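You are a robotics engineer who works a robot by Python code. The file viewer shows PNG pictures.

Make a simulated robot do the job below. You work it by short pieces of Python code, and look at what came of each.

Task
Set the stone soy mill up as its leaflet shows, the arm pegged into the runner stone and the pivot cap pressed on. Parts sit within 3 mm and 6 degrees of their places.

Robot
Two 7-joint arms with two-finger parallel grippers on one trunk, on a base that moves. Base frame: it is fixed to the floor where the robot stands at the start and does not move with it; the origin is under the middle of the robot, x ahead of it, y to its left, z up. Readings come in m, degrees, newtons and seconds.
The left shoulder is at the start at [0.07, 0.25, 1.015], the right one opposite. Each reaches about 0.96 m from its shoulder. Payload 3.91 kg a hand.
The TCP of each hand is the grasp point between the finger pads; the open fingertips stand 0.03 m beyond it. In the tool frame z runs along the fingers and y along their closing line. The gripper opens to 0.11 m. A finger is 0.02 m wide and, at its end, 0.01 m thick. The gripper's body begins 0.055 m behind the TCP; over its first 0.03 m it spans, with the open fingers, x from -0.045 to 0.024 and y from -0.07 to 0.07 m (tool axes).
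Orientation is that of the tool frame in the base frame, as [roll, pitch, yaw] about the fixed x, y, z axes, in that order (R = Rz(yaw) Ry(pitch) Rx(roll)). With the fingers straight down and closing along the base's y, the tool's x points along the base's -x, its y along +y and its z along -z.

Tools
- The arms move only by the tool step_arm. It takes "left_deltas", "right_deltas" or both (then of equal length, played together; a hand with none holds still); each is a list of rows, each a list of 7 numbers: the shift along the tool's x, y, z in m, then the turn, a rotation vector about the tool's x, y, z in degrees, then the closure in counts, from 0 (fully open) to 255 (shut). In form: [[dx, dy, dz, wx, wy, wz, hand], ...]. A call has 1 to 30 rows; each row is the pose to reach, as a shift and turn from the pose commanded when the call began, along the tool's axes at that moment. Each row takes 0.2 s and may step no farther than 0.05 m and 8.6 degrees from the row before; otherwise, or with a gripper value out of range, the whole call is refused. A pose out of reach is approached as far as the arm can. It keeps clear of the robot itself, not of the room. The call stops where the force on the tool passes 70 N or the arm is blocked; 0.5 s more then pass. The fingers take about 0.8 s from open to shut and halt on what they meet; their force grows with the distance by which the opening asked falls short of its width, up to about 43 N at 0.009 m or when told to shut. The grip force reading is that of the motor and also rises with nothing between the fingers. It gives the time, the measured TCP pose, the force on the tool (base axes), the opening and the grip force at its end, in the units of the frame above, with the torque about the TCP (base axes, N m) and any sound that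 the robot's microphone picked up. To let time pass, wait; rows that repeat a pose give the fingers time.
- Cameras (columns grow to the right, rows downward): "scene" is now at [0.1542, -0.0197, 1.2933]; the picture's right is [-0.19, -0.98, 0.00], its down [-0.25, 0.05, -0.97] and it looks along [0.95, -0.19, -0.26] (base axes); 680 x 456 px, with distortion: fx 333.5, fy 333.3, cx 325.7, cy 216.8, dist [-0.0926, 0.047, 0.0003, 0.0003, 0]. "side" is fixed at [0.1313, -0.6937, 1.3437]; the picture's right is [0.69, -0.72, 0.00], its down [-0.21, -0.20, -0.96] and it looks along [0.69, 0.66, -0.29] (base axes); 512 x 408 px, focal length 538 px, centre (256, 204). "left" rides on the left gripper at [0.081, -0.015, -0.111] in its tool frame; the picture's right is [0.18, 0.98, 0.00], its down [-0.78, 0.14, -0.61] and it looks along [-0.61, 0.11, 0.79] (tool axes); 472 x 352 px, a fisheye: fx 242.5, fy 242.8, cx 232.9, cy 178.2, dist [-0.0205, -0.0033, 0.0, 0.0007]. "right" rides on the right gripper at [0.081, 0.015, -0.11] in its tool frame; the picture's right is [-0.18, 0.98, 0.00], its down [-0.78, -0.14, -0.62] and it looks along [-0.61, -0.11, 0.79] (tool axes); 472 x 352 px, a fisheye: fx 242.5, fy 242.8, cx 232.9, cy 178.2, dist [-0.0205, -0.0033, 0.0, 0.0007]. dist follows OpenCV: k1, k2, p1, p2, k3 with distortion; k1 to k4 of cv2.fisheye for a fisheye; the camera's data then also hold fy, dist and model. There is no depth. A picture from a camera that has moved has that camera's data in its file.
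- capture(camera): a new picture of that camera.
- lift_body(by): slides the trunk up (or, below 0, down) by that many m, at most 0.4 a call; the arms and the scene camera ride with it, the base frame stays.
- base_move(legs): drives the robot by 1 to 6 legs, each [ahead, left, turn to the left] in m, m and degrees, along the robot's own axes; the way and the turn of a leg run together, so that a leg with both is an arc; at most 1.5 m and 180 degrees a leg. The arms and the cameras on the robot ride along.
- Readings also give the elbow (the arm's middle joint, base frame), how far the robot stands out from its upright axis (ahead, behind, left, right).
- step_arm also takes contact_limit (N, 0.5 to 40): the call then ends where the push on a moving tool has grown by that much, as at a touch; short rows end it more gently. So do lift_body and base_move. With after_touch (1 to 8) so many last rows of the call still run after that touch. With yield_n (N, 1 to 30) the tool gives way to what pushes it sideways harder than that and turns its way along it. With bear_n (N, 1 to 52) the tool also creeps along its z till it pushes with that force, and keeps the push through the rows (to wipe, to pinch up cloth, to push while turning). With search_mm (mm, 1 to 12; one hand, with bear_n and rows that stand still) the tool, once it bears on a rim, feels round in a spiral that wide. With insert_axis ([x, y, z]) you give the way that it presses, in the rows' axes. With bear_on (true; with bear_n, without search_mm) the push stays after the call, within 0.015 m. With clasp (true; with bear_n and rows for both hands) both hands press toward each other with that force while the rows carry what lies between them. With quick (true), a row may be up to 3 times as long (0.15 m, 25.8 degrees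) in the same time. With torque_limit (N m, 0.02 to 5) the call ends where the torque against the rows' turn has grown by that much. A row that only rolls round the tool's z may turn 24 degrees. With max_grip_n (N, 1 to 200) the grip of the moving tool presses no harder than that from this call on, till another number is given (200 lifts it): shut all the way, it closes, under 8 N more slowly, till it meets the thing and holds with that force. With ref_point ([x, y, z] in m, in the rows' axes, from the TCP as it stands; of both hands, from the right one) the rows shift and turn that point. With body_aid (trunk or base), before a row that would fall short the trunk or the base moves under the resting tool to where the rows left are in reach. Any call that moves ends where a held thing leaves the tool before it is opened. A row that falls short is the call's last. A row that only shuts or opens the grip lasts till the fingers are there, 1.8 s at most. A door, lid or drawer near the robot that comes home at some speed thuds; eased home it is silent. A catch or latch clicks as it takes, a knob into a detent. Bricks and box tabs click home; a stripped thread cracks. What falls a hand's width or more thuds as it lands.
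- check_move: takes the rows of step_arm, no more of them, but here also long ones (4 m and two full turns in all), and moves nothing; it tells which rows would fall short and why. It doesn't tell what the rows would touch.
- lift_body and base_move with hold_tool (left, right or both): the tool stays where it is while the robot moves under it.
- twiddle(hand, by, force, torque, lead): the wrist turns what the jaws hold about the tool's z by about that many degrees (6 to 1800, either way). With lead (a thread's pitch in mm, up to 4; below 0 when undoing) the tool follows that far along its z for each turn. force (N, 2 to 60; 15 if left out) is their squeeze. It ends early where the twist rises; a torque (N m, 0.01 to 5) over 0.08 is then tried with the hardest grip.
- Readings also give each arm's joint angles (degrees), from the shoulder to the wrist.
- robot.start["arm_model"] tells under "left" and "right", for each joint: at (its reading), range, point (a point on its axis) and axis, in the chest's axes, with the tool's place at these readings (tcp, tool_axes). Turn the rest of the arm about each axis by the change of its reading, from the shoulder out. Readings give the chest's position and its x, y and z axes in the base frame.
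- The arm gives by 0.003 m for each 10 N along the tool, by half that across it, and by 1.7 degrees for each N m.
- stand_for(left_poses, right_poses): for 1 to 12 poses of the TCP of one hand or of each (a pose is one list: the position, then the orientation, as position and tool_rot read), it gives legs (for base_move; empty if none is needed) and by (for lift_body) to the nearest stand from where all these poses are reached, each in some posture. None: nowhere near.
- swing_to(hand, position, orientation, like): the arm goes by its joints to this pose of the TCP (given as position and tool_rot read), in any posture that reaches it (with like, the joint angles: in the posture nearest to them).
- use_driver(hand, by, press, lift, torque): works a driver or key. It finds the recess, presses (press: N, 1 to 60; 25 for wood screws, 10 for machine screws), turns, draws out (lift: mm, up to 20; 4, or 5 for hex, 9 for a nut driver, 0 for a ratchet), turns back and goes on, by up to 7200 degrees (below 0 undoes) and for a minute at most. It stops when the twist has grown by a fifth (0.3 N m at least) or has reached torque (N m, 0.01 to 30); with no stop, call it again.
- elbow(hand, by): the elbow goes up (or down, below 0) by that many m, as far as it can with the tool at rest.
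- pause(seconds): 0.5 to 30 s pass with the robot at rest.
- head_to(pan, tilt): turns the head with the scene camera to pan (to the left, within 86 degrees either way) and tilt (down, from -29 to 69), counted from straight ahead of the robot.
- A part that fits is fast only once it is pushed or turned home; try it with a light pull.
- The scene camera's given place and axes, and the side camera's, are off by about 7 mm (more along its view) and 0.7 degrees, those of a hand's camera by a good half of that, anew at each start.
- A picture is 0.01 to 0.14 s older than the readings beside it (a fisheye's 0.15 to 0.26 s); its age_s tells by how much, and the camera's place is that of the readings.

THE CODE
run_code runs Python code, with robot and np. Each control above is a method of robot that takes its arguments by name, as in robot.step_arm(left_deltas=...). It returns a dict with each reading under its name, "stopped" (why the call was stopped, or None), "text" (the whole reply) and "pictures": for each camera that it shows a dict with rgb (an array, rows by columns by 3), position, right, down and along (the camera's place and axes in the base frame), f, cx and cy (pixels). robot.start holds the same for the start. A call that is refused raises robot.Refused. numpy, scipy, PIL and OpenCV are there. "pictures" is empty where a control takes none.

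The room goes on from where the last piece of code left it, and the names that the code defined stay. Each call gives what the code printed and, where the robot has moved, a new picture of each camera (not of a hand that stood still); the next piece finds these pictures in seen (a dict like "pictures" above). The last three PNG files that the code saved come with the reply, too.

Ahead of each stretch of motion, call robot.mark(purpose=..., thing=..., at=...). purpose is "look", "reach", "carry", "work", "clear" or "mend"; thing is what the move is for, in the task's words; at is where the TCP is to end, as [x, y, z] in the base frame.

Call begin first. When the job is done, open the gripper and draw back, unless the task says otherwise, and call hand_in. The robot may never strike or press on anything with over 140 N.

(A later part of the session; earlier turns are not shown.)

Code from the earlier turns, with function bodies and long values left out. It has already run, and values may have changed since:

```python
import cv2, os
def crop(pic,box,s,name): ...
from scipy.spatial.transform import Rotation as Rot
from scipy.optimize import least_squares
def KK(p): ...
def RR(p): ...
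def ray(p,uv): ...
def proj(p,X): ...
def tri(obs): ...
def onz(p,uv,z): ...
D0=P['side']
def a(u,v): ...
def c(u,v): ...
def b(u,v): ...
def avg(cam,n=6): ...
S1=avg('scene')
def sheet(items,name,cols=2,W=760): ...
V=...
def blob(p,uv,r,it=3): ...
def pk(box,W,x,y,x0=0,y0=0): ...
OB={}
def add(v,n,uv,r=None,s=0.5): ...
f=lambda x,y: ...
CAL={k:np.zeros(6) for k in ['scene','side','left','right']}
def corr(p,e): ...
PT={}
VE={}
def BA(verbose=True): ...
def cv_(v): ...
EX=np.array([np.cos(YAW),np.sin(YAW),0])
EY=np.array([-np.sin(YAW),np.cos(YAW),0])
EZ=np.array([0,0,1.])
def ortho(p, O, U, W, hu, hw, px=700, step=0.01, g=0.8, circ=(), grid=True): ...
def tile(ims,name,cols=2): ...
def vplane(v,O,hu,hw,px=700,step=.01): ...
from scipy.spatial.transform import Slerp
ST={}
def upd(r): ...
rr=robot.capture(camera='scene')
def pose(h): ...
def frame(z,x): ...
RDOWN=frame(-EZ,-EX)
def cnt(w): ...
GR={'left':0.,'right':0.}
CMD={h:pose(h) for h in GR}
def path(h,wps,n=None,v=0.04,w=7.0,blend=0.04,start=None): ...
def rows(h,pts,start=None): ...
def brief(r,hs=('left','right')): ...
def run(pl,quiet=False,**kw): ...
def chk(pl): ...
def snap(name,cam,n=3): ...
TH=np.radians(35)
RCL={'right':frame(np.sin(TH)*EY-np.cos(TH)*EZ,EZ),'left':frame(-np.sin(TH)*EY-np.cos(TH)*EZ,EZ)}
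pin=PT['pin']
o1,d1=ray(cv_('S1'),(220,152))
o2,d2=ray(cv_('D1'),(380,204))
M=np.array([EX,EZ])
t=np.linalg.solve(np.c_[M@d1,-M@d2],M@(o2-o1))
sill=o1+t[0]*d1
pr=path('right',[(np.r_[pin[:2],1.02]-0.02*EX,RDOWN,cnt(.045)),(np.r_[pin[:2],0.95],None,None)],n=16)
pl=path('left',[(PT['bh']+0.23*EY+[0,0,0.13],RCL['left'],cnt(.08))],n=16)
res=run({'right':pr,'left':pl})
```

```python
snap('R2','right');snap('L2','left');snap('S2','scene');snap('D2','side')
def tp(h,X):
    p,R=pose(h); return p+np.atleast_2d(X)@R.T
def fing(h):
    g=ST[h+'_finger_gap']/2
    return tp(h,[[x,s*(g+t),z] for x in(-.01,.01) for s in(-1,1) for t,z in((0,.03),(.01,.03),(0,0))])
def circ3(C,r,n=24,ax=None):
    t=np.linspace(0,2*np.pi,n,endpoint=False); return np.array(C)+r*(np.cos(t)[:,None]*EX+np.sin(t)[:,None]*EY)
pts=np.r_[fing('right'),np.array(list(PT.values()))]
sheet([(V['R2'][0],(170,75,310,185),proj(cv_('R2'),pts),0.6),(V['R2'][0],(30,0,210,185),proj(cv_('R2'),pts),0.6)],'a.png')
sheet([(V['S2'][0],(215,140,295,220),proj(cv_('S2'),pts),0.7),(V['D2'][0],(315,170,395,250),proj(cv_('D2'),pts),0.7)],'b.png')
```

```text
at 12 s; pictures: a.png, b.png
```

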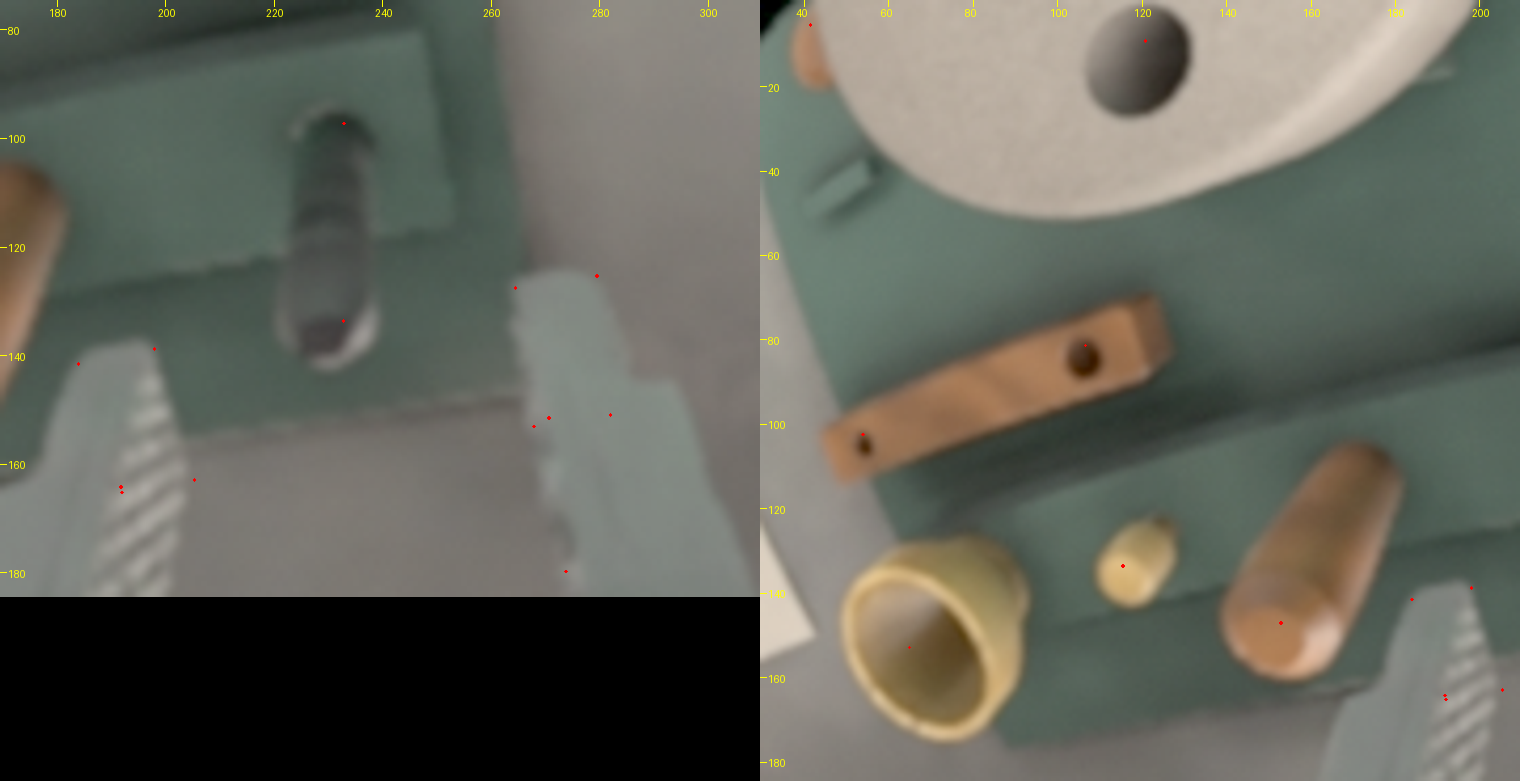

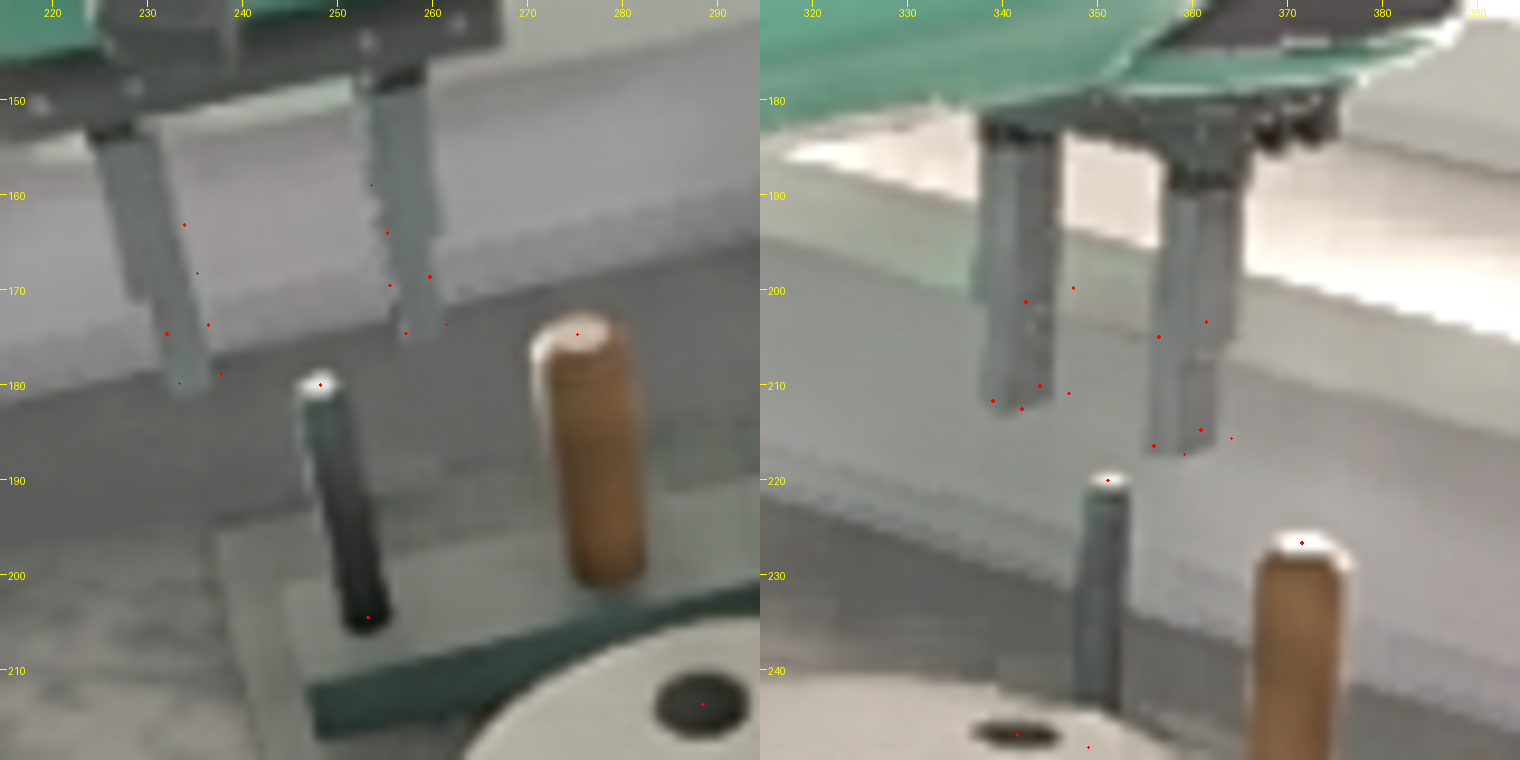

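```python
KN=[]  # known points: view, X, uv, sigma
def BA(verbose=True,show=None):
    names=sorted({n for v,n in OB if sum(1 for v2,n2 in OB if n2==n)>=2}); vs=[v for v in V if any(v==o[0] for o in OB) or any(v==k[0] for k in KN)]; cams=list(CAL)
    X0=[tri([(corr(V[v][0],CAL[V[v][1]]),OB[(v,n)][0]) for v in vs if (v,n) in OB])[0] for n in names]
    x0=np.r_[np.concatenate([CAL[k] for k in cams]),np.zeros(6*len(vs)),np.ravel(X0)]
    byv={v:[n for n in names if (v,n) in OB] for v in vs}; kv={v:[k for k in KN if k[0]==v] for v in vs}
    idx={v:[names.index(n) for n in byv[v]] for v in vs}
    UV={v:np.array([OB[(v,n)][0] for n in byv[v]]+[k[2] for k in kv[v]]) for v in vs}
    SG={v:np.array([OB[(v,n)][1] for n in byv[v]]+[k[3] for k in kv[v]]) for v in vs}
    XK={v:np.array([k[1] for k in kv[v]]).reshape(-1,3) for v in vs}
    def res(x,det=False):
        C=x[:24].reshape(4,6);E=x[24:24+6*len(vs)].reshape(-1,6);X=x[24+6*len(vs):].reshape(-1,3);out=[];dd={}
        for i,v in enumerate(vs):
            if not len(UV[v]): continue
            q=corr(V[v][0],C[cams.index(V[v][1])]+E[i])
            e=proj(q,np.r_[X[idx[v]],XK[v]])-UV[v]
            if det: dd[v]={n:e[j].round(1).tolist() for j,n in enumerate(byv[v]+['k%d'%k for k in range(len(kv[v]))]) if np.abs(e[j]).max()>0.9}
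            z=(e/SG[v][:,None]).ravel()
            out.append(np.sign(z)*np.sqrt(2*4*(np.sqrt(1+z*z/4)-1)))
        for i,k in enumerate(cams):
            s=1 if k in('scene','side') else .55
            out.append(C[i]/np.r_[.004*s,.004*s,.006*s,[np.radians(.45)*s]*3])
        for i,v in enumerate(vs):
            s=np.r_[[.003]*3,[np.radians(.25)]*3] if v=='S0' else (np.r_[[.00002]*3,[np.radians(.005)]*3] if V[v][1]=='side' else np.r_[[.0004]*3,[np.radians(.08)]*3])
            out.append(E[i]/s)
        return dd if det else np.concatenate(out)
    so=least_squares(res,x0,x_scale=1e-3,max_nfev=25); x=so.x
    cov=np.linalg.inv(so.jac.T@so.jac); sd=np.sqrt(np.diag(cov))
    for i,k in enumerate(cams): CAL[k]=x[6*i:6*i+6]
    for i,v in enumerate(vs): VE[v]=x[24+6*i:30+6*i]
    o=24+6*len(vs)
    for i,n in enumerate(names):
        PT[n]=x[o+3*i:o+3*i+3]
        if verbose and (show is None or n in show): print(n,PT[n],(sd[o+3*i:o+3*i+3]*1000).round(1))
    if verbose:
        for k in cams: print(k,(CAL[k][:3]*1000).round(1),np.degrees(CAL[k][3:]).round(2))
        print('cost',so.cost,len(so.fun),{k:v for k,v in res(x,True).items() if v})
f=lambda x,y:pk((170,75,310,185),760,x,y)
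add('R2','pin',f(324,337),None,.7); add('R2','pinb',f(333,137),None,1.2)
g=ST['right_finger_gap']/2
KN.append(('R2',tp('right',[.01,-g-.005,.03])[0],f(114,345),1.2));KN.append(('R2',tp('right',[.01,g+.005,.03])[0],f(556,272),1.2))
f=lambda x,y:pk((30,0,210,185),760,x,y,760)
for n,xy,r,s in [('rf',(1139,60),None,.6),('as',(864,445),3.5,0),('ab',(1084,358),6,0),('han',(1274,640),None,.6),('peg',(1122,580),None,.7),('fun',(917,655),None,.6)]: add('R2',n,f(*xy),r,s)
f=lambda x,y:pk((215,140,295,220),760,x,y)
add('S2','pin',f(319,384));add('S2','han',f(578,333))
for n,r_ in [('rc',5),('rp',4),('rf',7),('bh',6)]: add('S2',n,proj(cv_('S2'),PT[n])[0],r_)
KN.append(('S2',tp('right',[.01,g+.005,.03])[0],f(186,394),.7));KN.append(('S2',tp('right',[.01,-g-.005,.03])[0],f(421,340),.7))
f=lambda x,y:pk((315,170,395,250),760,x,y,760)
add('D2','pin',f(1108,480));add('D2','han',f(1301,543))
KN.append(('D2',tp('right',[0,g+.005,.03])[0],f(1018,408),.7));KN.append(('D2',tp('right',[0,-g-.005,.03])[0],f(1181,452),.7))
BA()
print(proj(cv_('L2'),PT['bh']))
sheet([(V['L2'][0],(160,0,330,135))],'a.png')
```

```text
ab [ 1.182  -0.0978  0.826 ] [0.9 0.9 1.4]
as [ 1.1717 -0.1863  0.8254] [1.  0.9 1.2]
bh [1.066  0.2441 0.9045] [1.  0.8 1.4]
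cap [ 1.0528 -0.1394  0.8321] [1.7 1.1 1.6]
fun [ 1.2283 -0.1667  0.869 ] [1.1 1.  1.3]
han [ 1.2398 -0.0376  0.9054] [1.  0.7 1.2]
peg [ 1.2343 -0.0969  0.8574] [1.1 0.9 1.4]
pin [1.245  0.0266 0.9065] [1.  0.6 1.3]
pinb [1.2434 0.0272 0.8296] [1.8 1.1 2.7]
rc [ 1.0806 -0.0241  0.8814] [0.9 0.6 1.1]
rf [ 1.1267 -0.028   0.8809] [0.9 0.6 1.1]
rp [ 1.0259 -0.0193  0.881 ] [0.8 0.7 1.1]
sock [ 1.0062 -0.0176  0.8554] [1.2 0.9 1.5]
t1 [ 0.9813 -0.1949  0.8045] [1.2 1.  1.5]
t2 [1.0047 0.0826 0.8038] [1.2 1.  2. ]
scene [-0.8  4.1 -6.9] [-0.08 -0.11 -0.18]
side [ 1.4  2.4 -4.7] [-0.03  0.16  0.13]
left [-3.6  1.6  1.4] [-0.29 -0.13 -0.31]
right [ 2.3  1.1 -3. ] [-0.11 -0.61  0.41]
cost 40.192399279779494 284 {'S0': {'rp': [-0.2, -1.6]}, 'S1': {'t2': [-0.0, 1.1]}}
[[249.6872  -4.8942]]
at 12 s; pictures: a.png
```

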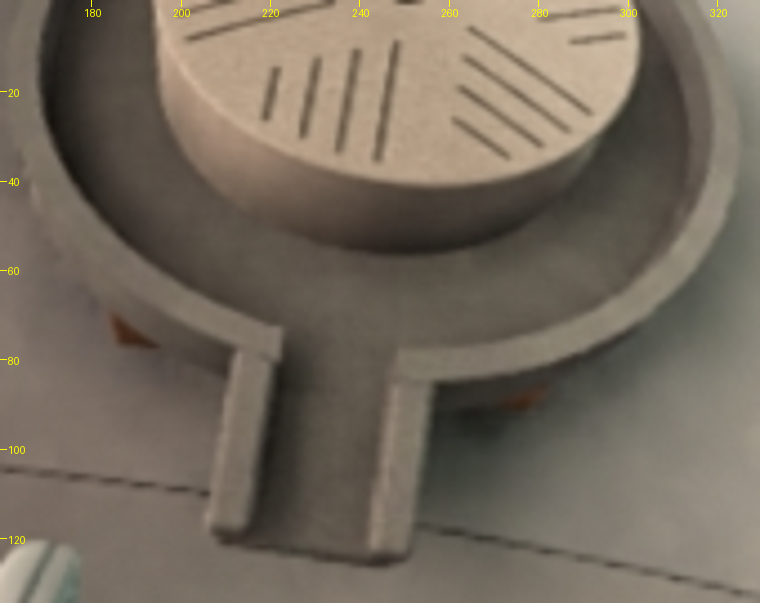

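```python
def sync(*hs):
    for h in hs: CMD[h]=pose(h)
def hold(h,g,n=1): return [(CMD[h][0],CMD[h][1],g)]*n
sync('right')
G=np.array([1.2446,0.0268,0.892])
robot.mark(purpose="reach",thing="pivot pin",at=G.tolist())
res=run({'right':path('right',[(G+[0,0,0.04],RDOWN,cnt(.035)),(G,None,cnt(.026))],n=5,blend=.01)})
res=run({'right':hold('right',255)})
snap('R3','right')
sheet([(V['R3'][0],(170,75,310,215),proj(cv_('R3'),np.array([PT['pin'],PT['pinb']])),0.6)],'a.png')
```

```text
t 13.0 stopped: None
  right [1.2439, 0.028, 0.893] [179.9, -0.1, 175.0] F [0.1, -1.1, 0.3] T [-0.04, 0.01, -0.01] gap 0.0259 0.1 
    q [85.7, 8.8, -95.4, 50.2, -89.4, 82.3, -137.9]
  > right joints allow a turn about the tool's z of: [310.0, -30.0]
t 13.5 stopped: None
  right [1.2434, 0.0277, 0.8928] [179.8, 0.0, 175.0] F [0.1, -0.6, 0.5] T [-0.05, 0.03, 0.03] gap 0.0132 43.3 
    q [85.6, 9.0, -95.3, 50.5, -89.4, 82.2, -137.8]
  > right joints allow a turn about the tool's z of: [310.0, -30.0]
at 14 s; pictures: scene, right, side, a.png
```

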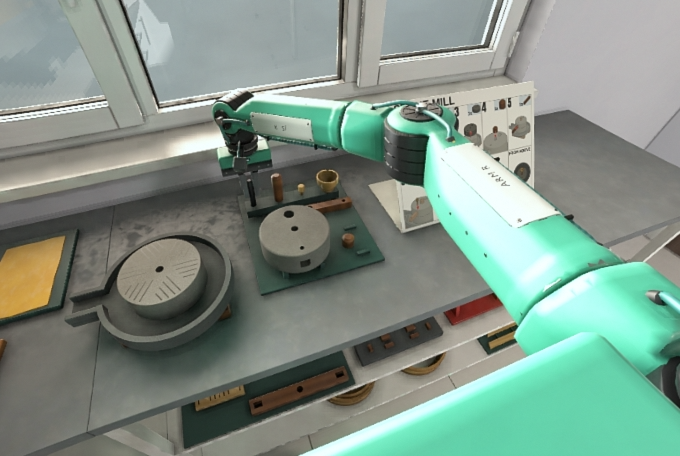

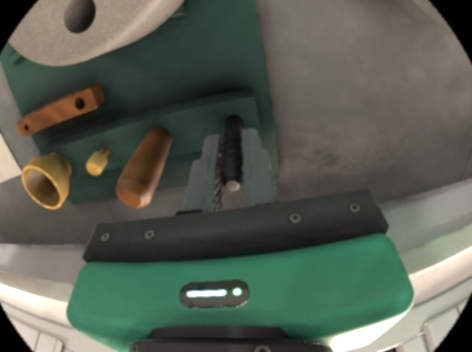

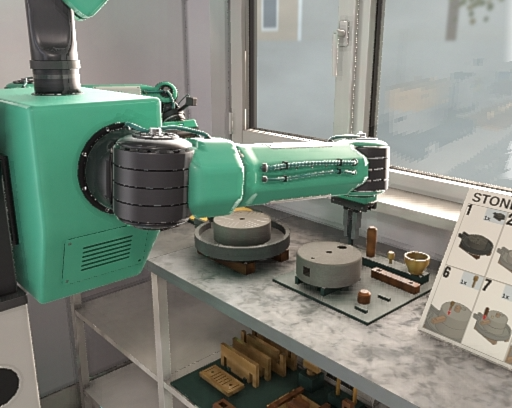

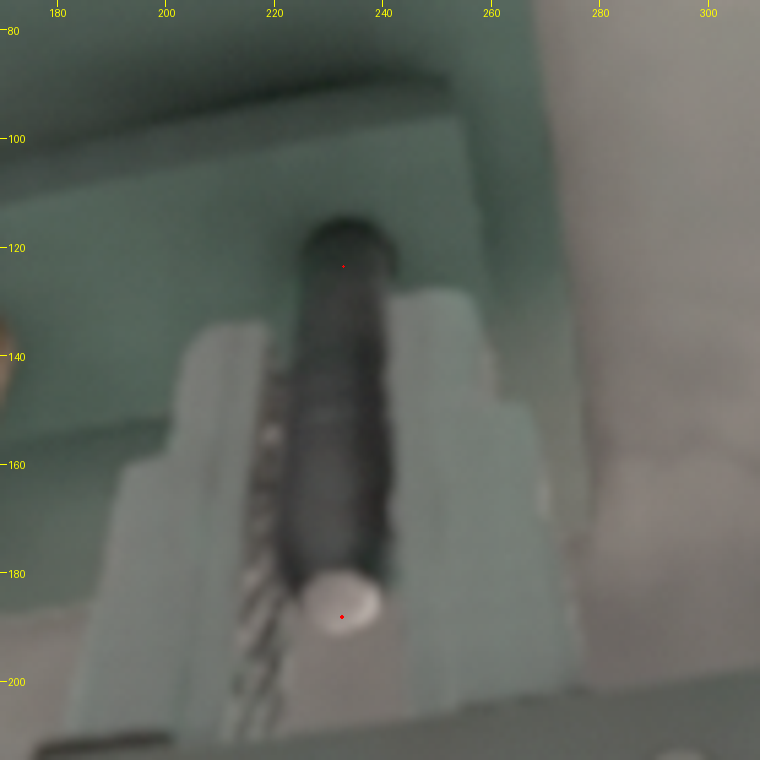

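```python
add('R3','pin',pk((170,75,310,215),760,341,602),None,.7)
for n,r_ in [('as',3.5),('ab',6)]: add('R3',n,proj(cv_('R3'),PT[n])[0],r_)
bh=PT['bh']; pinG=pose('right')
robot.mark(purpose="carry",thing="pivot pin",at=[float(bh[0]),float(bh[1]),0.965])
p0=CMD['right'][0]
up=[(p0+[0,0,z],RDOWN,255) for z in (0.005,0.015,0.03,0.05)]
pr=up+path('right',[(p0+[0,0,0.10],RDOWN,255),(np.r_[(p0[:2]*.7+bh[:2]*.3),1.03],None,None),(np.r_[bh[:2],1.03],None,None),(np.r_[bh[:2],1.004],None,None)],start=(up[-1][0],RDOWN),blend=.03)
res=run({'right':pr})
snap('R4','right');snap('S4','scene');snap('D4','side');snap('L4','left')
pts=np.r_[[bh],circ3(bh,.007,12),tp('right',[[0,0,z] for z in (.03,.05,.07,.08,.09)])]
def around(v,X,hw,pts=None,g=.7):
    u,w=proj(cv_(v),X)[0].round().astype(int); return (V[v][0],(u-hw,w-hw,u+hw,w+hw),None if pts is None else proj(cv_(v),pts),g)
sheet([around('R4',bh,45,pts),around('S4',bh+[0,0,.02],35,pts),around('D4',bh+[0,0,.02],35,pts),around('L4',bh,45,pts)],'a.png',W=600)
```

```text
t 17.4 stopped: None
  right [1.0644, 0.2442, 1.0057] [179.8, -0.1, 175.0] F [0.4, 0.8, -0.9] T [0.01, 0.0, -0.02] gap 0.0131 43.0 
    q [96.1, -1.2, -93.1, 77.9, -83.5, 87.7, -100.6]
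  > right joints allow a turn about the tool's z of: [280.0, -70.0]
at 17 s; pictures: scene, right, side, a.png
```

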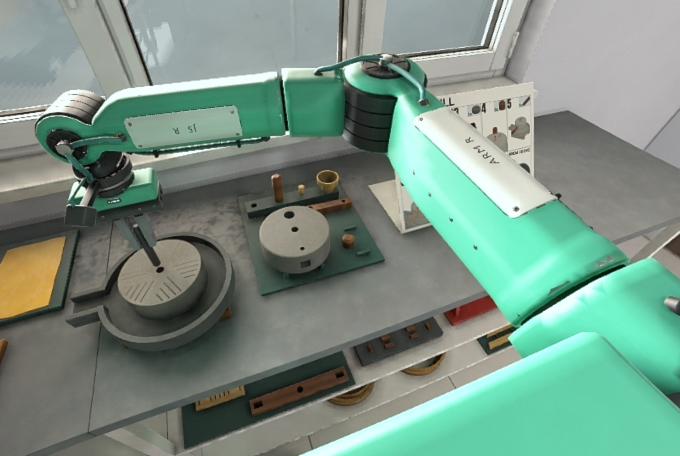

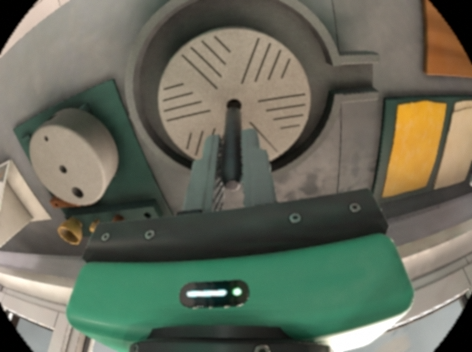

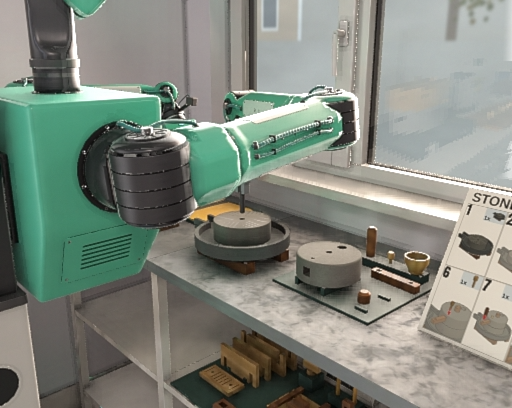

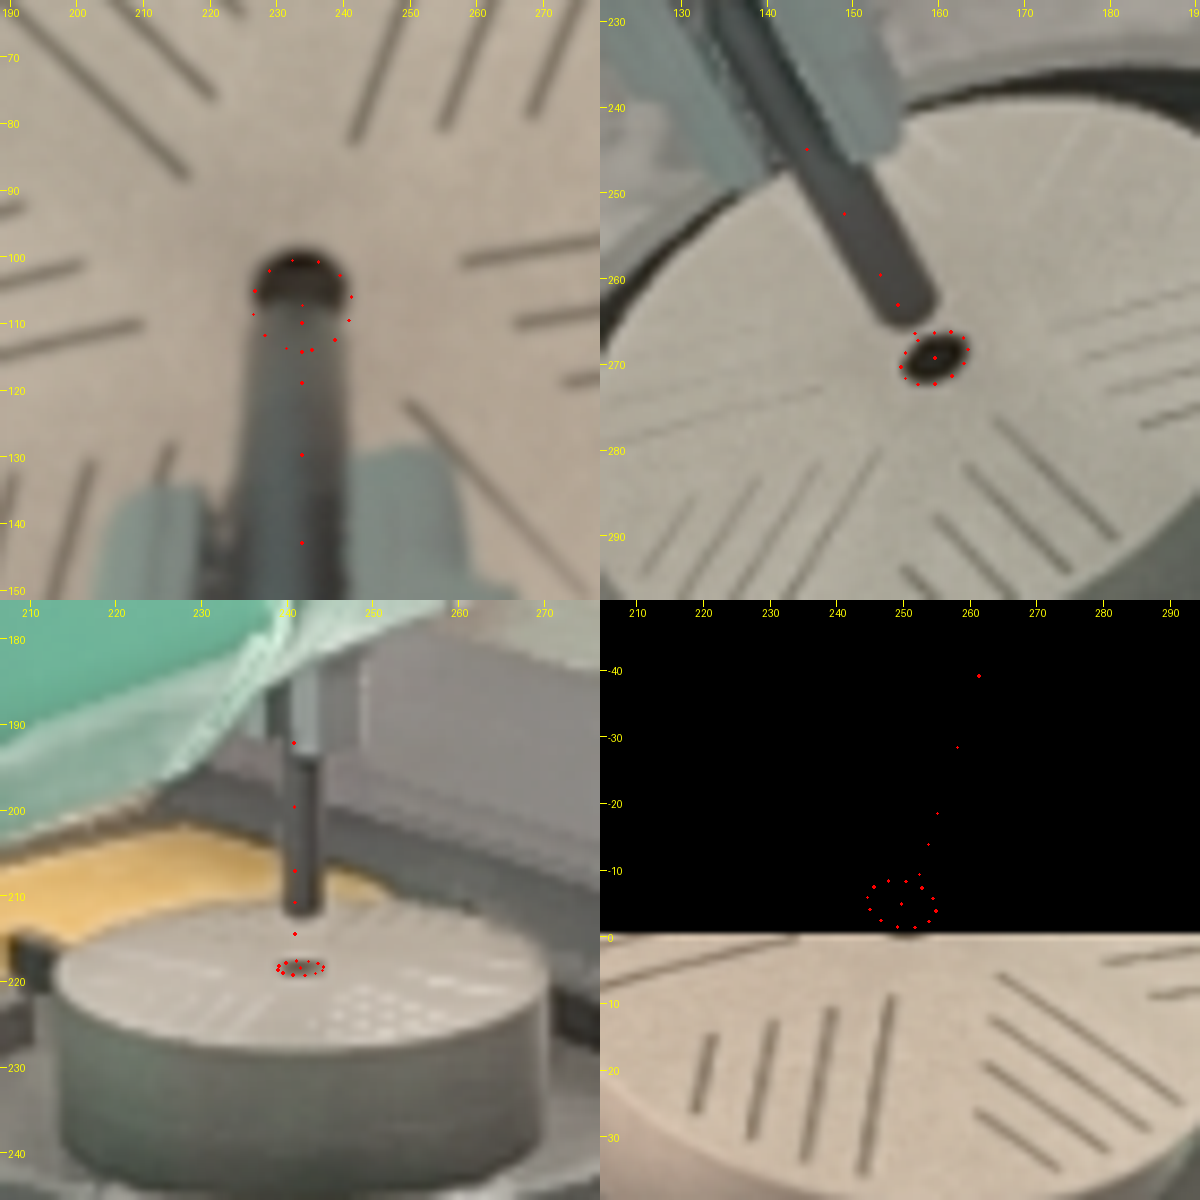

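```python
add('R4','bh',(233.5,105.8),None,.5); add('S4','bh',proj(cv_('S4'),bh)[0],5); add('D4','bh',proj(cv_('D4'),bh)[0],4)
for n,r_ in [('rc',5),('rp',3.5),('rf',7)]:
    add('R4',n,proj(cv_('R4'),PT[n])[0],r_); add('S4',n,proj(cv_('S4'),PT[n])[0],r_)
add('D4','tip',(241.9,211.8),None,.3); add('S4','tip',(156.1,262.6),None,.5); add('R4','tip',(233.3,112.7),None,.8)
BA(show=['bh','tip','rc','pin'])
p,R=pose('right'); print('tip in tool',R.T@(PT['tip']-p),'off',PT['tip']-PT['bh'])
tile([ortho(cv_(v),np.r_[PT['bh'][:2],0.94],U,EZ,.025,.045,400,step=.005) for v,U in [('D4',np.array([.707,-.707,0])),('S4',-EY),('R4',-EY)]],'a.png',3)
```

```text
bh [1.0654 0.2437 0.9042] [0.9 0.6 1.2]
pin [1.2449 0.0265 0.9063] [1.  0.6 1.2]
rc [ 1.0803 -0.0244  0.8813] [0.8 0.6 1. ]
tip [1.0654 0.2432 0.9226] [1.1 0.8 1.5]
scene [-1.1  4.8 -7.1] [-0.02 -0.06 -0.3 ]
side [ 1.8  2.1 -6.3] [-0.06  0.13  0.04]
left [-3.6  1.   1.3] [-0.27 -0.13 -0.38]
right [ 2.6  2.1 -3.7] [-0.05 -0.72  0.3 ]
cost 46.730269359131476 338 {'S0': {'rp': [-0.2, -1.6]}, 'S1': {'t2': [-0.0, 1.2]}}
tip in tool [-0.0013 -0.0012  0.0831] off [ 0.0001 -0.0005  0.0183]
at 17 s; pictures: a.png
```

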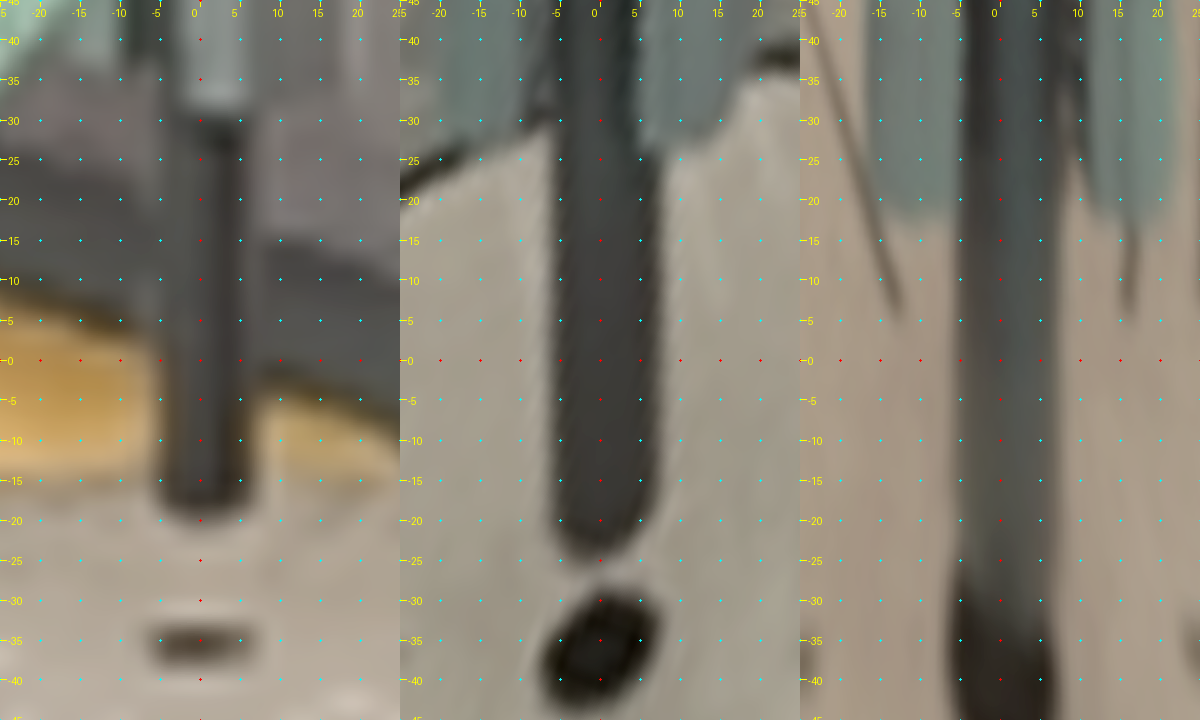

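```python
p0=CMD['right'][0]+[0,0.0007,0]
z0=pose('right')[0][2]
pr=[(p0-[0,0,z],RDOWN,255) for z in np.r_[0.006,np.arange(0.011,0.058,0.005)]]
res=run({'right':pr},contact_limit=10)
print('depth',z0-pose('right')[0][2]-0.0175)
```

```text
t 20.2 stopped: stopped in row 11 (right hand): the force on the tool changed by as much as was asked; the commanded pose now lies on the row's line, as far along as the tool got
  right [1.0668, 0.2454, 0.9599] [180.0, -0.4, 175.0] F [-2.5, -0.2, 1.0] T [-0.02, 0.17, 0.03] gap 0.0131 43.2 
    q [92.5, -1.7, -95.6, 77.3, -86.2, 84.8, -100.8]
  > right joints allow a turn about the tool's z of: [270.0, -70.0]
  > stopped in row 11 (right hand): the force on the tool changed by as much as was asked; the commanded pose now lies on the row's line, as far along as the tool got
depth 0.02830000000000006
at 20 s; pictures: scene, right, side
```

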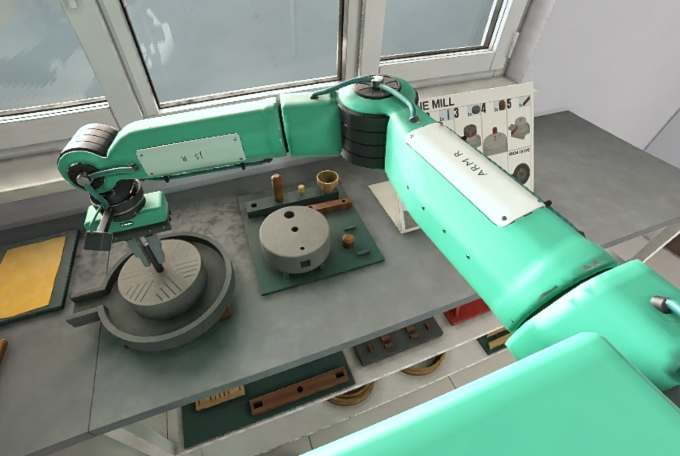

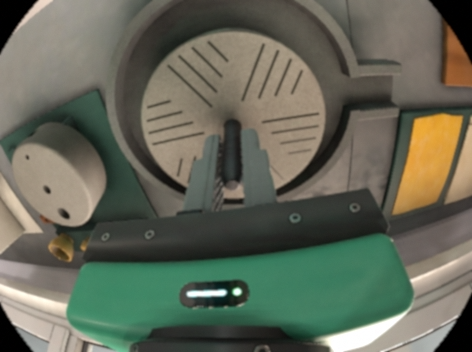

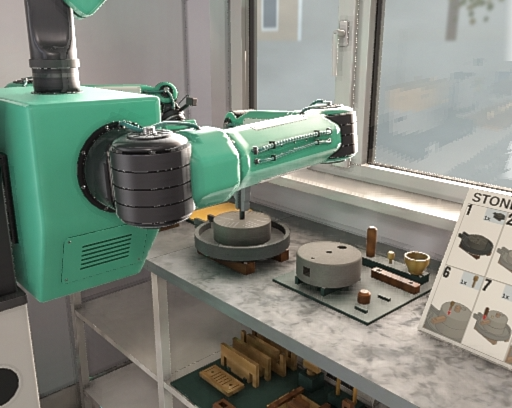

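```python
robot.mark(purpose="work",thing="pivot pin",at=pose('right')[0].tolist())
res=run({'right':hold('right',255,4)},bear_n=18)
```

```text
t 21.2 stopped: None
  right [1.0667, 0.2453, 0.9599] [179.8, 0.0, 175.0] F [-3.3, -1.0, 18.7] T [-0.11, 0.19, 0.02] gap 0.0131 43.2 
    q [92.4, -1.8, -95.7, 77.1, -86.3, 84.6, -100.9]
  > right joints allow a turn about the tool's z of: [270.0, -70.0]
at 21 s; pictures: scene, side
```

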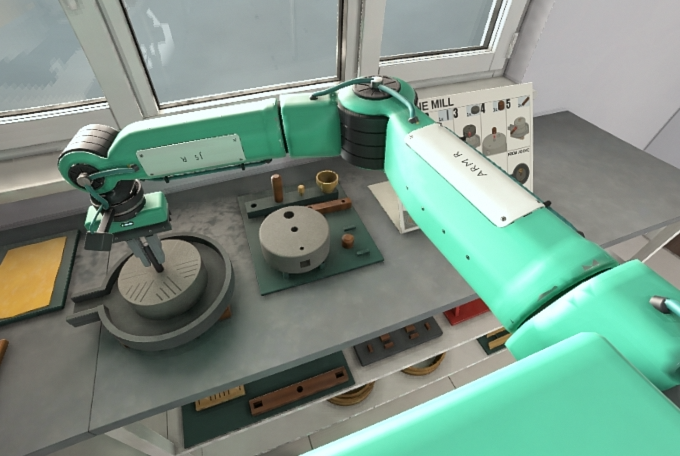

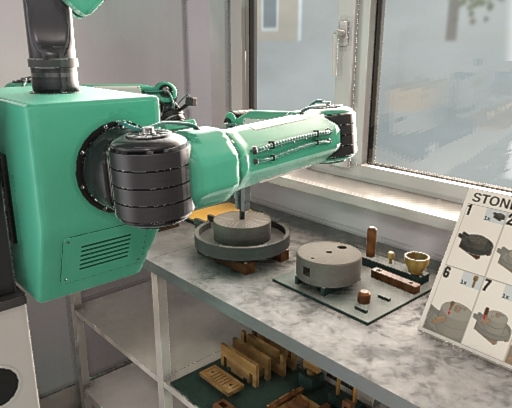

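```python
TH=np.radians(30)
RCL={'right':frame(np.sin(TH)*EY-np.cos(TH)*EZ,EZ),'left':frame(-np.sin(TH)*EY-np.cos(TH)*EZ,EZ)}
rc=PT['rc'].copy(); WO=0.08
def claspP(h,gap,zc=0.853):
    s=1 if h=='left' else -1
    c=np.r_[rc[:2],zc]+s*EY*(np.sqrt(.075**2-(WO/2)**2)+gap)
    return c-RCL[h]@np.array([0.01,0,0.03])
print(claspP('left',0),claspP('right',0))
sync('right','left')
p0=CMD['right'][0]
robot.mark(purpose="clear",thing="pivot pin",at=(p0+[0,0,.07]).tolist())
res=run({'right':[(p0,RDOWN,cnt(.035)),(p0+[0,0,.003],RDOWN,cnt(.04)),(p0+[0,0,.025],RDOWN,cnt(.045)),(p0+[0,0,.055],RDOWN,cnt(.05)),(p0+[0,0,.07],RDOWN,cnt(.05))]})
sync('right')
TR,TL=claspP('right',.009),claspP('left',.009)
pr=path('right',[(np.r_[TR[:2]+[0,0.03],1.02],RCL['right'],cnt(WO)),(TR+[0,-0.005,.06],None,None),(TR,None,None)],n=21,blend=.03)
pr=pr+[pr[-1]]*2
pl=path('left',[(CMD['left'][0]+[0,-.1,.012],RCL['left'],cnt(WO)),(np.r_[TL[0],0.13,1.045],None,None),(TL+[0,0.005,.07],None,None),(TL,None,None)],n=20,blend=.03)
pl=hold('left',cnt(WO),3)+pl
print(np.round([b_[0][1]-a_[0][1] for a_,b_ in zip(pr,pl)],3))
chk({'right':pr,'left':pl})
```

```text
[1.0874 0.0624 0.874 ] [ 1.0731 -0.1112  0.874 ]
t 23.5 stopped: None
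  right [1.0677, 0.2465, 1.0206] [180.0, -0.1, 175.5] F [0.6, 0.3, -0.1] T [0.02, -0.01, -0.05] gap 0.0501 0.0 
    q [96.9, -1.8, -92.1, 76.7, -82.9, 89.2, -101.6]
  > right joints allow a turn about the tool's z of: [280.0, -70.0]
[0.239 0.258 0.28  0.292 0.291 0.284 0.278 0.271 0.264 0.257 0.25  0.244 0.237 0.23  0.224 0.221 0.22  0.216 0.206 0.197 0.193 0.192 0.192]
every row is in reach
at 23 s; pictures: scene, right, side
```

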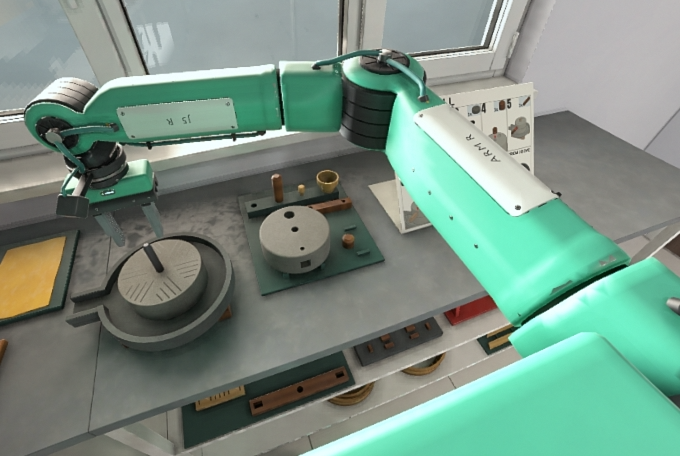

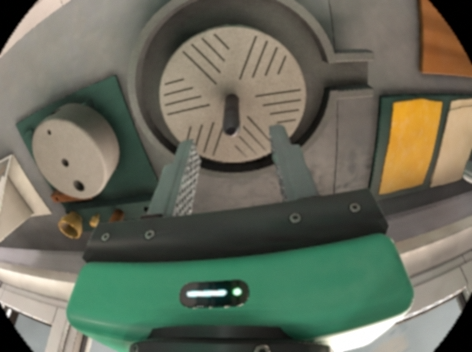

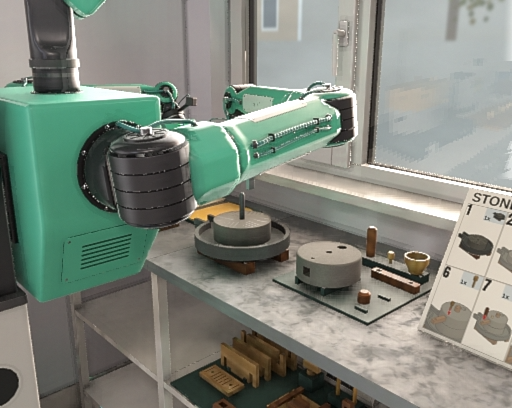

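```python
snap('R5','right');snap('S5','scene');snap('D5','side')
ptop=np.r_[1.0664,0.2443,0.9735]
pts=np.r_[[ptop,PT['bh']],circ3(PT['bh'],.007,12)]
sheet([around('R5',ptop-[0,0,.02],35,pts),around('S5',ptop-[0,0,.035],25,pts),around('D5',ptop-[0,0,.035],25,pts)],'a.png',cols=3,W=500)
robot.mark(purpose="reach",thing="runner stone",at=claspP('right',0).tolist())
pr=path('right',[(CMD['right'][0]+[0,-.05,.015],Slerp([0,1],Rot.from_matrix([RDOWN,RCL['right']]))(0.1).as_matrix(),cnt(.055)),(np.r_[TR[:2]+[0,0.03],1.02],RCL['right'],cnt(WO)),(TR+[0,-0.005,.06],None,None),(TR,None,None)],n=21,blend=.03)
pr=pr+[pr[-1]]*2
res=run({'right':pr,'left':pl})
print(TR,TL,res['left_elbow'],res['right_elbow'])
```

```text
t 29.2 stopped: None
  right [1.0718, -0.1211, 0.8739] [179.9, -30.2, 85.4] F [-0.5, -0.3, -0.8] T [0.04, -0.03, 0.02] gap 0.0804 0.0 
    q [77.5, 53.3, -91.2, 97.0, -74.8, 59.7, -53.9]
  left [1.0915, 0.0715, 0.8749] [180.0, -29.8, -94.7] F [0.3, -0.9, -0.2] T [0.02, -0.02, 0.03] gap 0.08 0.1 
    q [90.6, 22.1, -109.5, 90.2, -73.9, 43.8, -31.0]
  > left joints allow a turn about the tool's z of: [140.0, -240.0]
  > right joints allow a turn about the tool's z of: [230.0, -120.0]
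[ 1.0724 -0.1202  0.874 ] [1.0882 0.0713 0.874 ] [0.9671, 0.4965, 1.1618] [0.7693, -0.4332, 1.1066]
at 29 s; pictures: scene, right, left, side, a.png
```

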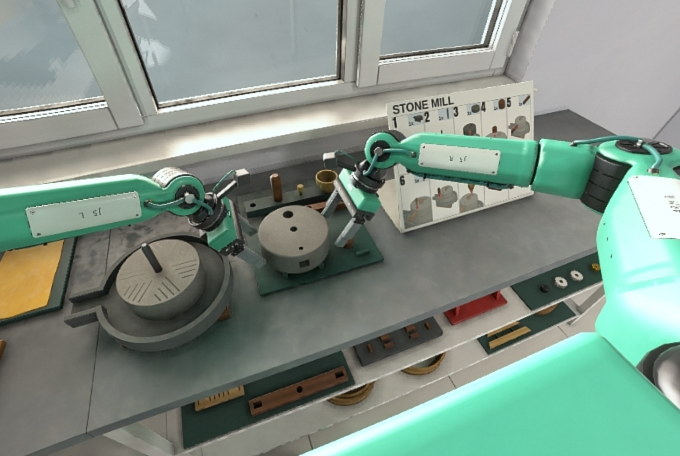

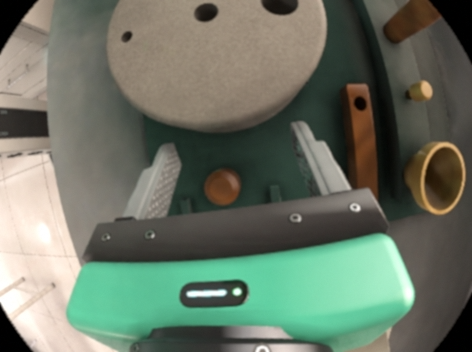

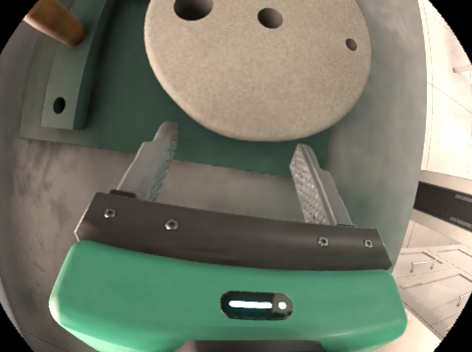

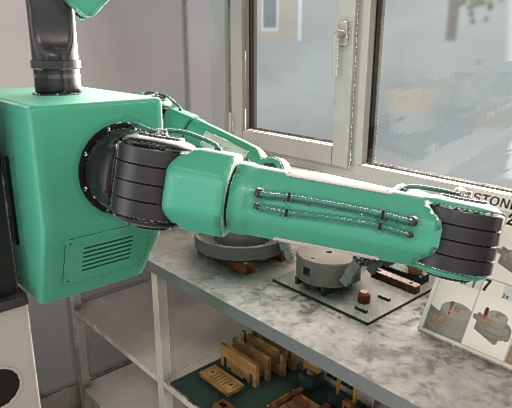

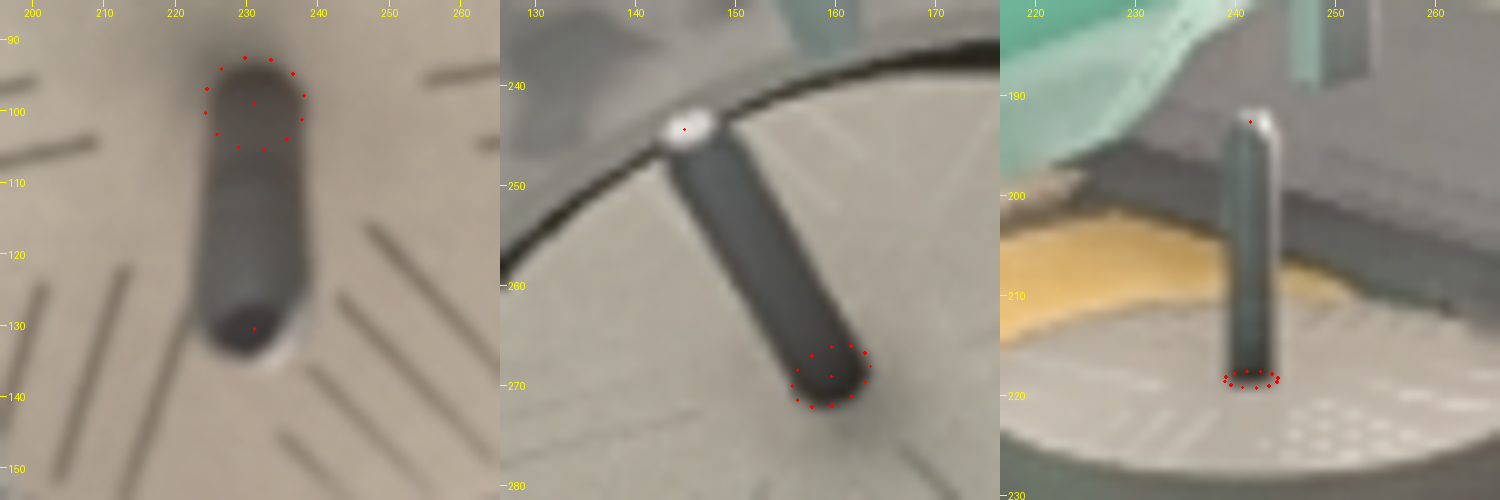

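```python
add('R5','ptop',(229.6,130.8),None,.7);add('S5','ptop',(145.3,244.2),None,.4);add('D5','ptop',(241.6,192.0),None,.4)
for n,r_ in [('rc',5),('rp',3.5),('rf',7)]:
    add('R5',n,proj(cv_('R5'),PT[n])[0],r_); add('S5',n,proj(cv_('S5'),PT[n])[0],r_)
snap('R6','right');snap('L6','left');snap('S6','scene');snap('D6','side')
def hole(p,C,r,sign=1,n=48,rng=0.0025,U=None,W=None,part=None):
    # fit a circle of radius ~r in the plane through C to the strongest dark-to-light edge; returns centre, radius, rms
    U=EX if U is None else U; W=EY if W is None else W
    g=p['rgb'].astype(np.float32).mean(2); C=np.array(C,float)
    for it in range(3):
        t=np.linspace(0,2*np.pi,n,endpoint=False) if part is None else np.radians(np.linspace(*part,n)); rs=r+np.linspace(-rng,rng,41)
        D=np.cos(t)[:,None]*U+np.sin(t)[:,None]*W
        uv=proj(p,(C+rs[None,:,None]*D[:,None,:]).reshape(-1,3)).reshape(n,41,2).astype(np.float32)
        I=cv2.remap(g,uv[...,0],uv[...,1],cv2.INTER_CUBIC); dI=sign*np.gradient(cv2.GaussianBlur(I,(7,1),1.5),axis=1)
        ok=(uv[...,0].min(1)>1)&(uv[...,1].min(1)>1)&(uv[...,0].max(1)<g.shape[1]-2)&(uv[...,1].max(1)<g.shape[0]-2)
        w_=np.clip(dI-0.6*dI.max(1,keepdims=True),0,None)+1e-9; re=(w_*rs).sum(1)/w_.sum(1)
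        A=np.c_[np.cos(t),np.sin(t),np.ones(n)][ok]; y=re[ok]
        so=least_squares(lambda x:A@x-y,[0,0,r],loss='soft_l1',f_scale=.0002); x=so.x
        C=C+x[0]*U+x[1]*W; r=x[2]
    return C,r,float(np.sqrt(np.mean(so.fun**2))),int(ok.sum())
for v in ['R6','L6']:
    for n,r_ in [('rc',.007),('rp',.004),('rf',.011)]:
        C,r2,e,k=hole(cv_(v),PT[n],r_); print(v,n,C,round(r2,4),round(e,5),k)
        if k>30: add(v,n,tuple(proj(cv_(v),C)[0]),None,.4)
C,r2,e,k=hole(cv_('R6'),PT['ab'],.005); print('ab',C,r2,e); add('R6','ab',tuple(proj(cv_('R6'),C)[0]),None,.4)
for n,r_ in [('rc',5),('rp',3.5),('rf',7)]: add('S6',n,proj(cv_('S6'),PT[n])[0],r_)
BA()
pts=np.r_[fing('right'),fing('left'),np.array(list(PT.values())),circ3(PT['rc'],.075,48)]
sheet([(V['R6'][0],(90,0,470,230),proj(cv_('R6'),pts),0.7),(V['L6'][0],(30,0,410,230),proj(cv_('L6'),pts),0.7)],'a.png',cols=1,W=1100)
sheet([(V['S6'][0],(120,140,400,310),proj(cv_('S6'),pts),0.7)],'b.png',cols=1,W=1400)
```

```text
R6 rc [ 1.0796 -0.0251  0.8813] 0.0074 7e-05 41
R6 rp [ 1.0245 -0.0203  0.8809] 0.0041 8e-05 48
R6 rf [ 1.1257 -0.0285  0.8809] 0.0115 4e-05 23
L6 rc [ 1.0807 -0.0226  0.8813] 0.0057 0.00118 48
L6 rp [ 1.0263 -0.0214  0.8809] 0.0037 0.00098 48
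L6 rf [ 1.1264 -0.0242  0.8809] 0.0115 5e-05 25
ab [ 1.1811 -0.0991  0.8257] 0.005894748487088884 0.00010365150743334175
ab [ 1.1814 -0.0985  0.825 ] [0.5 0.5 1. ]
as [ 1.1709 -0.1868  0.8255] [0.6 0.6 1. ]
bh [1.0654 0.244  0.9036] [0.5 0.4 0.9]
cap [ 1.0522 -0.14    0.832 ] [1.5 0.9 1.5]
fun [ 1.2277 -0.1672  0.8689] [0.9 0.8 1.2]
han [ 1.2396 -0.0378  0.905 ] [0.8 0.6 1.1]
peg [ 1.2338 -0.0974  0.8571] [0.9 0.8 1.3]
pin [1.2448 0.0265 0.9059] [0.8 0.4 1.1]
pinb [1.2431 0.0269 0.829 ] [1.7 1.  2.7]
ptop [1.0648 0.2438 0.9748] [0.9 0.6 1.3]
rc [ 1.0799 -0.0244  0.8809] [0.4 0.4 0.8]
rf [ 1.1261 -0.0284  0.8806] [0.5 0.4 0.9]
rp [ 1.0251 -0.0199  0.8809] [0.4 0.4 0.8]
sock [ 1.0055 -0.0181  0.8551] [1.  0.7 1.3]
t1 [ 0.9805 -0.1955  0.8045] [0.9 0.7 1.3]
t2 [1.0038 0.0822 0.8033] [0.9 0.7 1.8]
tip [1.0653 0.2433 0.9222] [0.9 0.6 1.3]
scene [-0.4  4.5 -7.7] [-0.06 -0.11 -0.31]
side [ 1.1  1.9 -6.5] [-0.09  0.15  0.03]
left [-3.6  2.  -0. ] [-0.25 -0.08 -0.25]
right [ 2.6  1.8 -3.4] [ 0.03 -0.72  0.38]
cost 67.61098102042406 408 {'S0': {'rp': [-0.1, -1.7]}, 'S1': {'t2': [-0.1, 1.2]}, 'RA': {'t1': [0.2, 0.9]}, 'L6': {'rc': [0.0, -1.6], 'rp': [-0.1, 2.0]}}
at 29 s; pictures: a.png, b.png
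```

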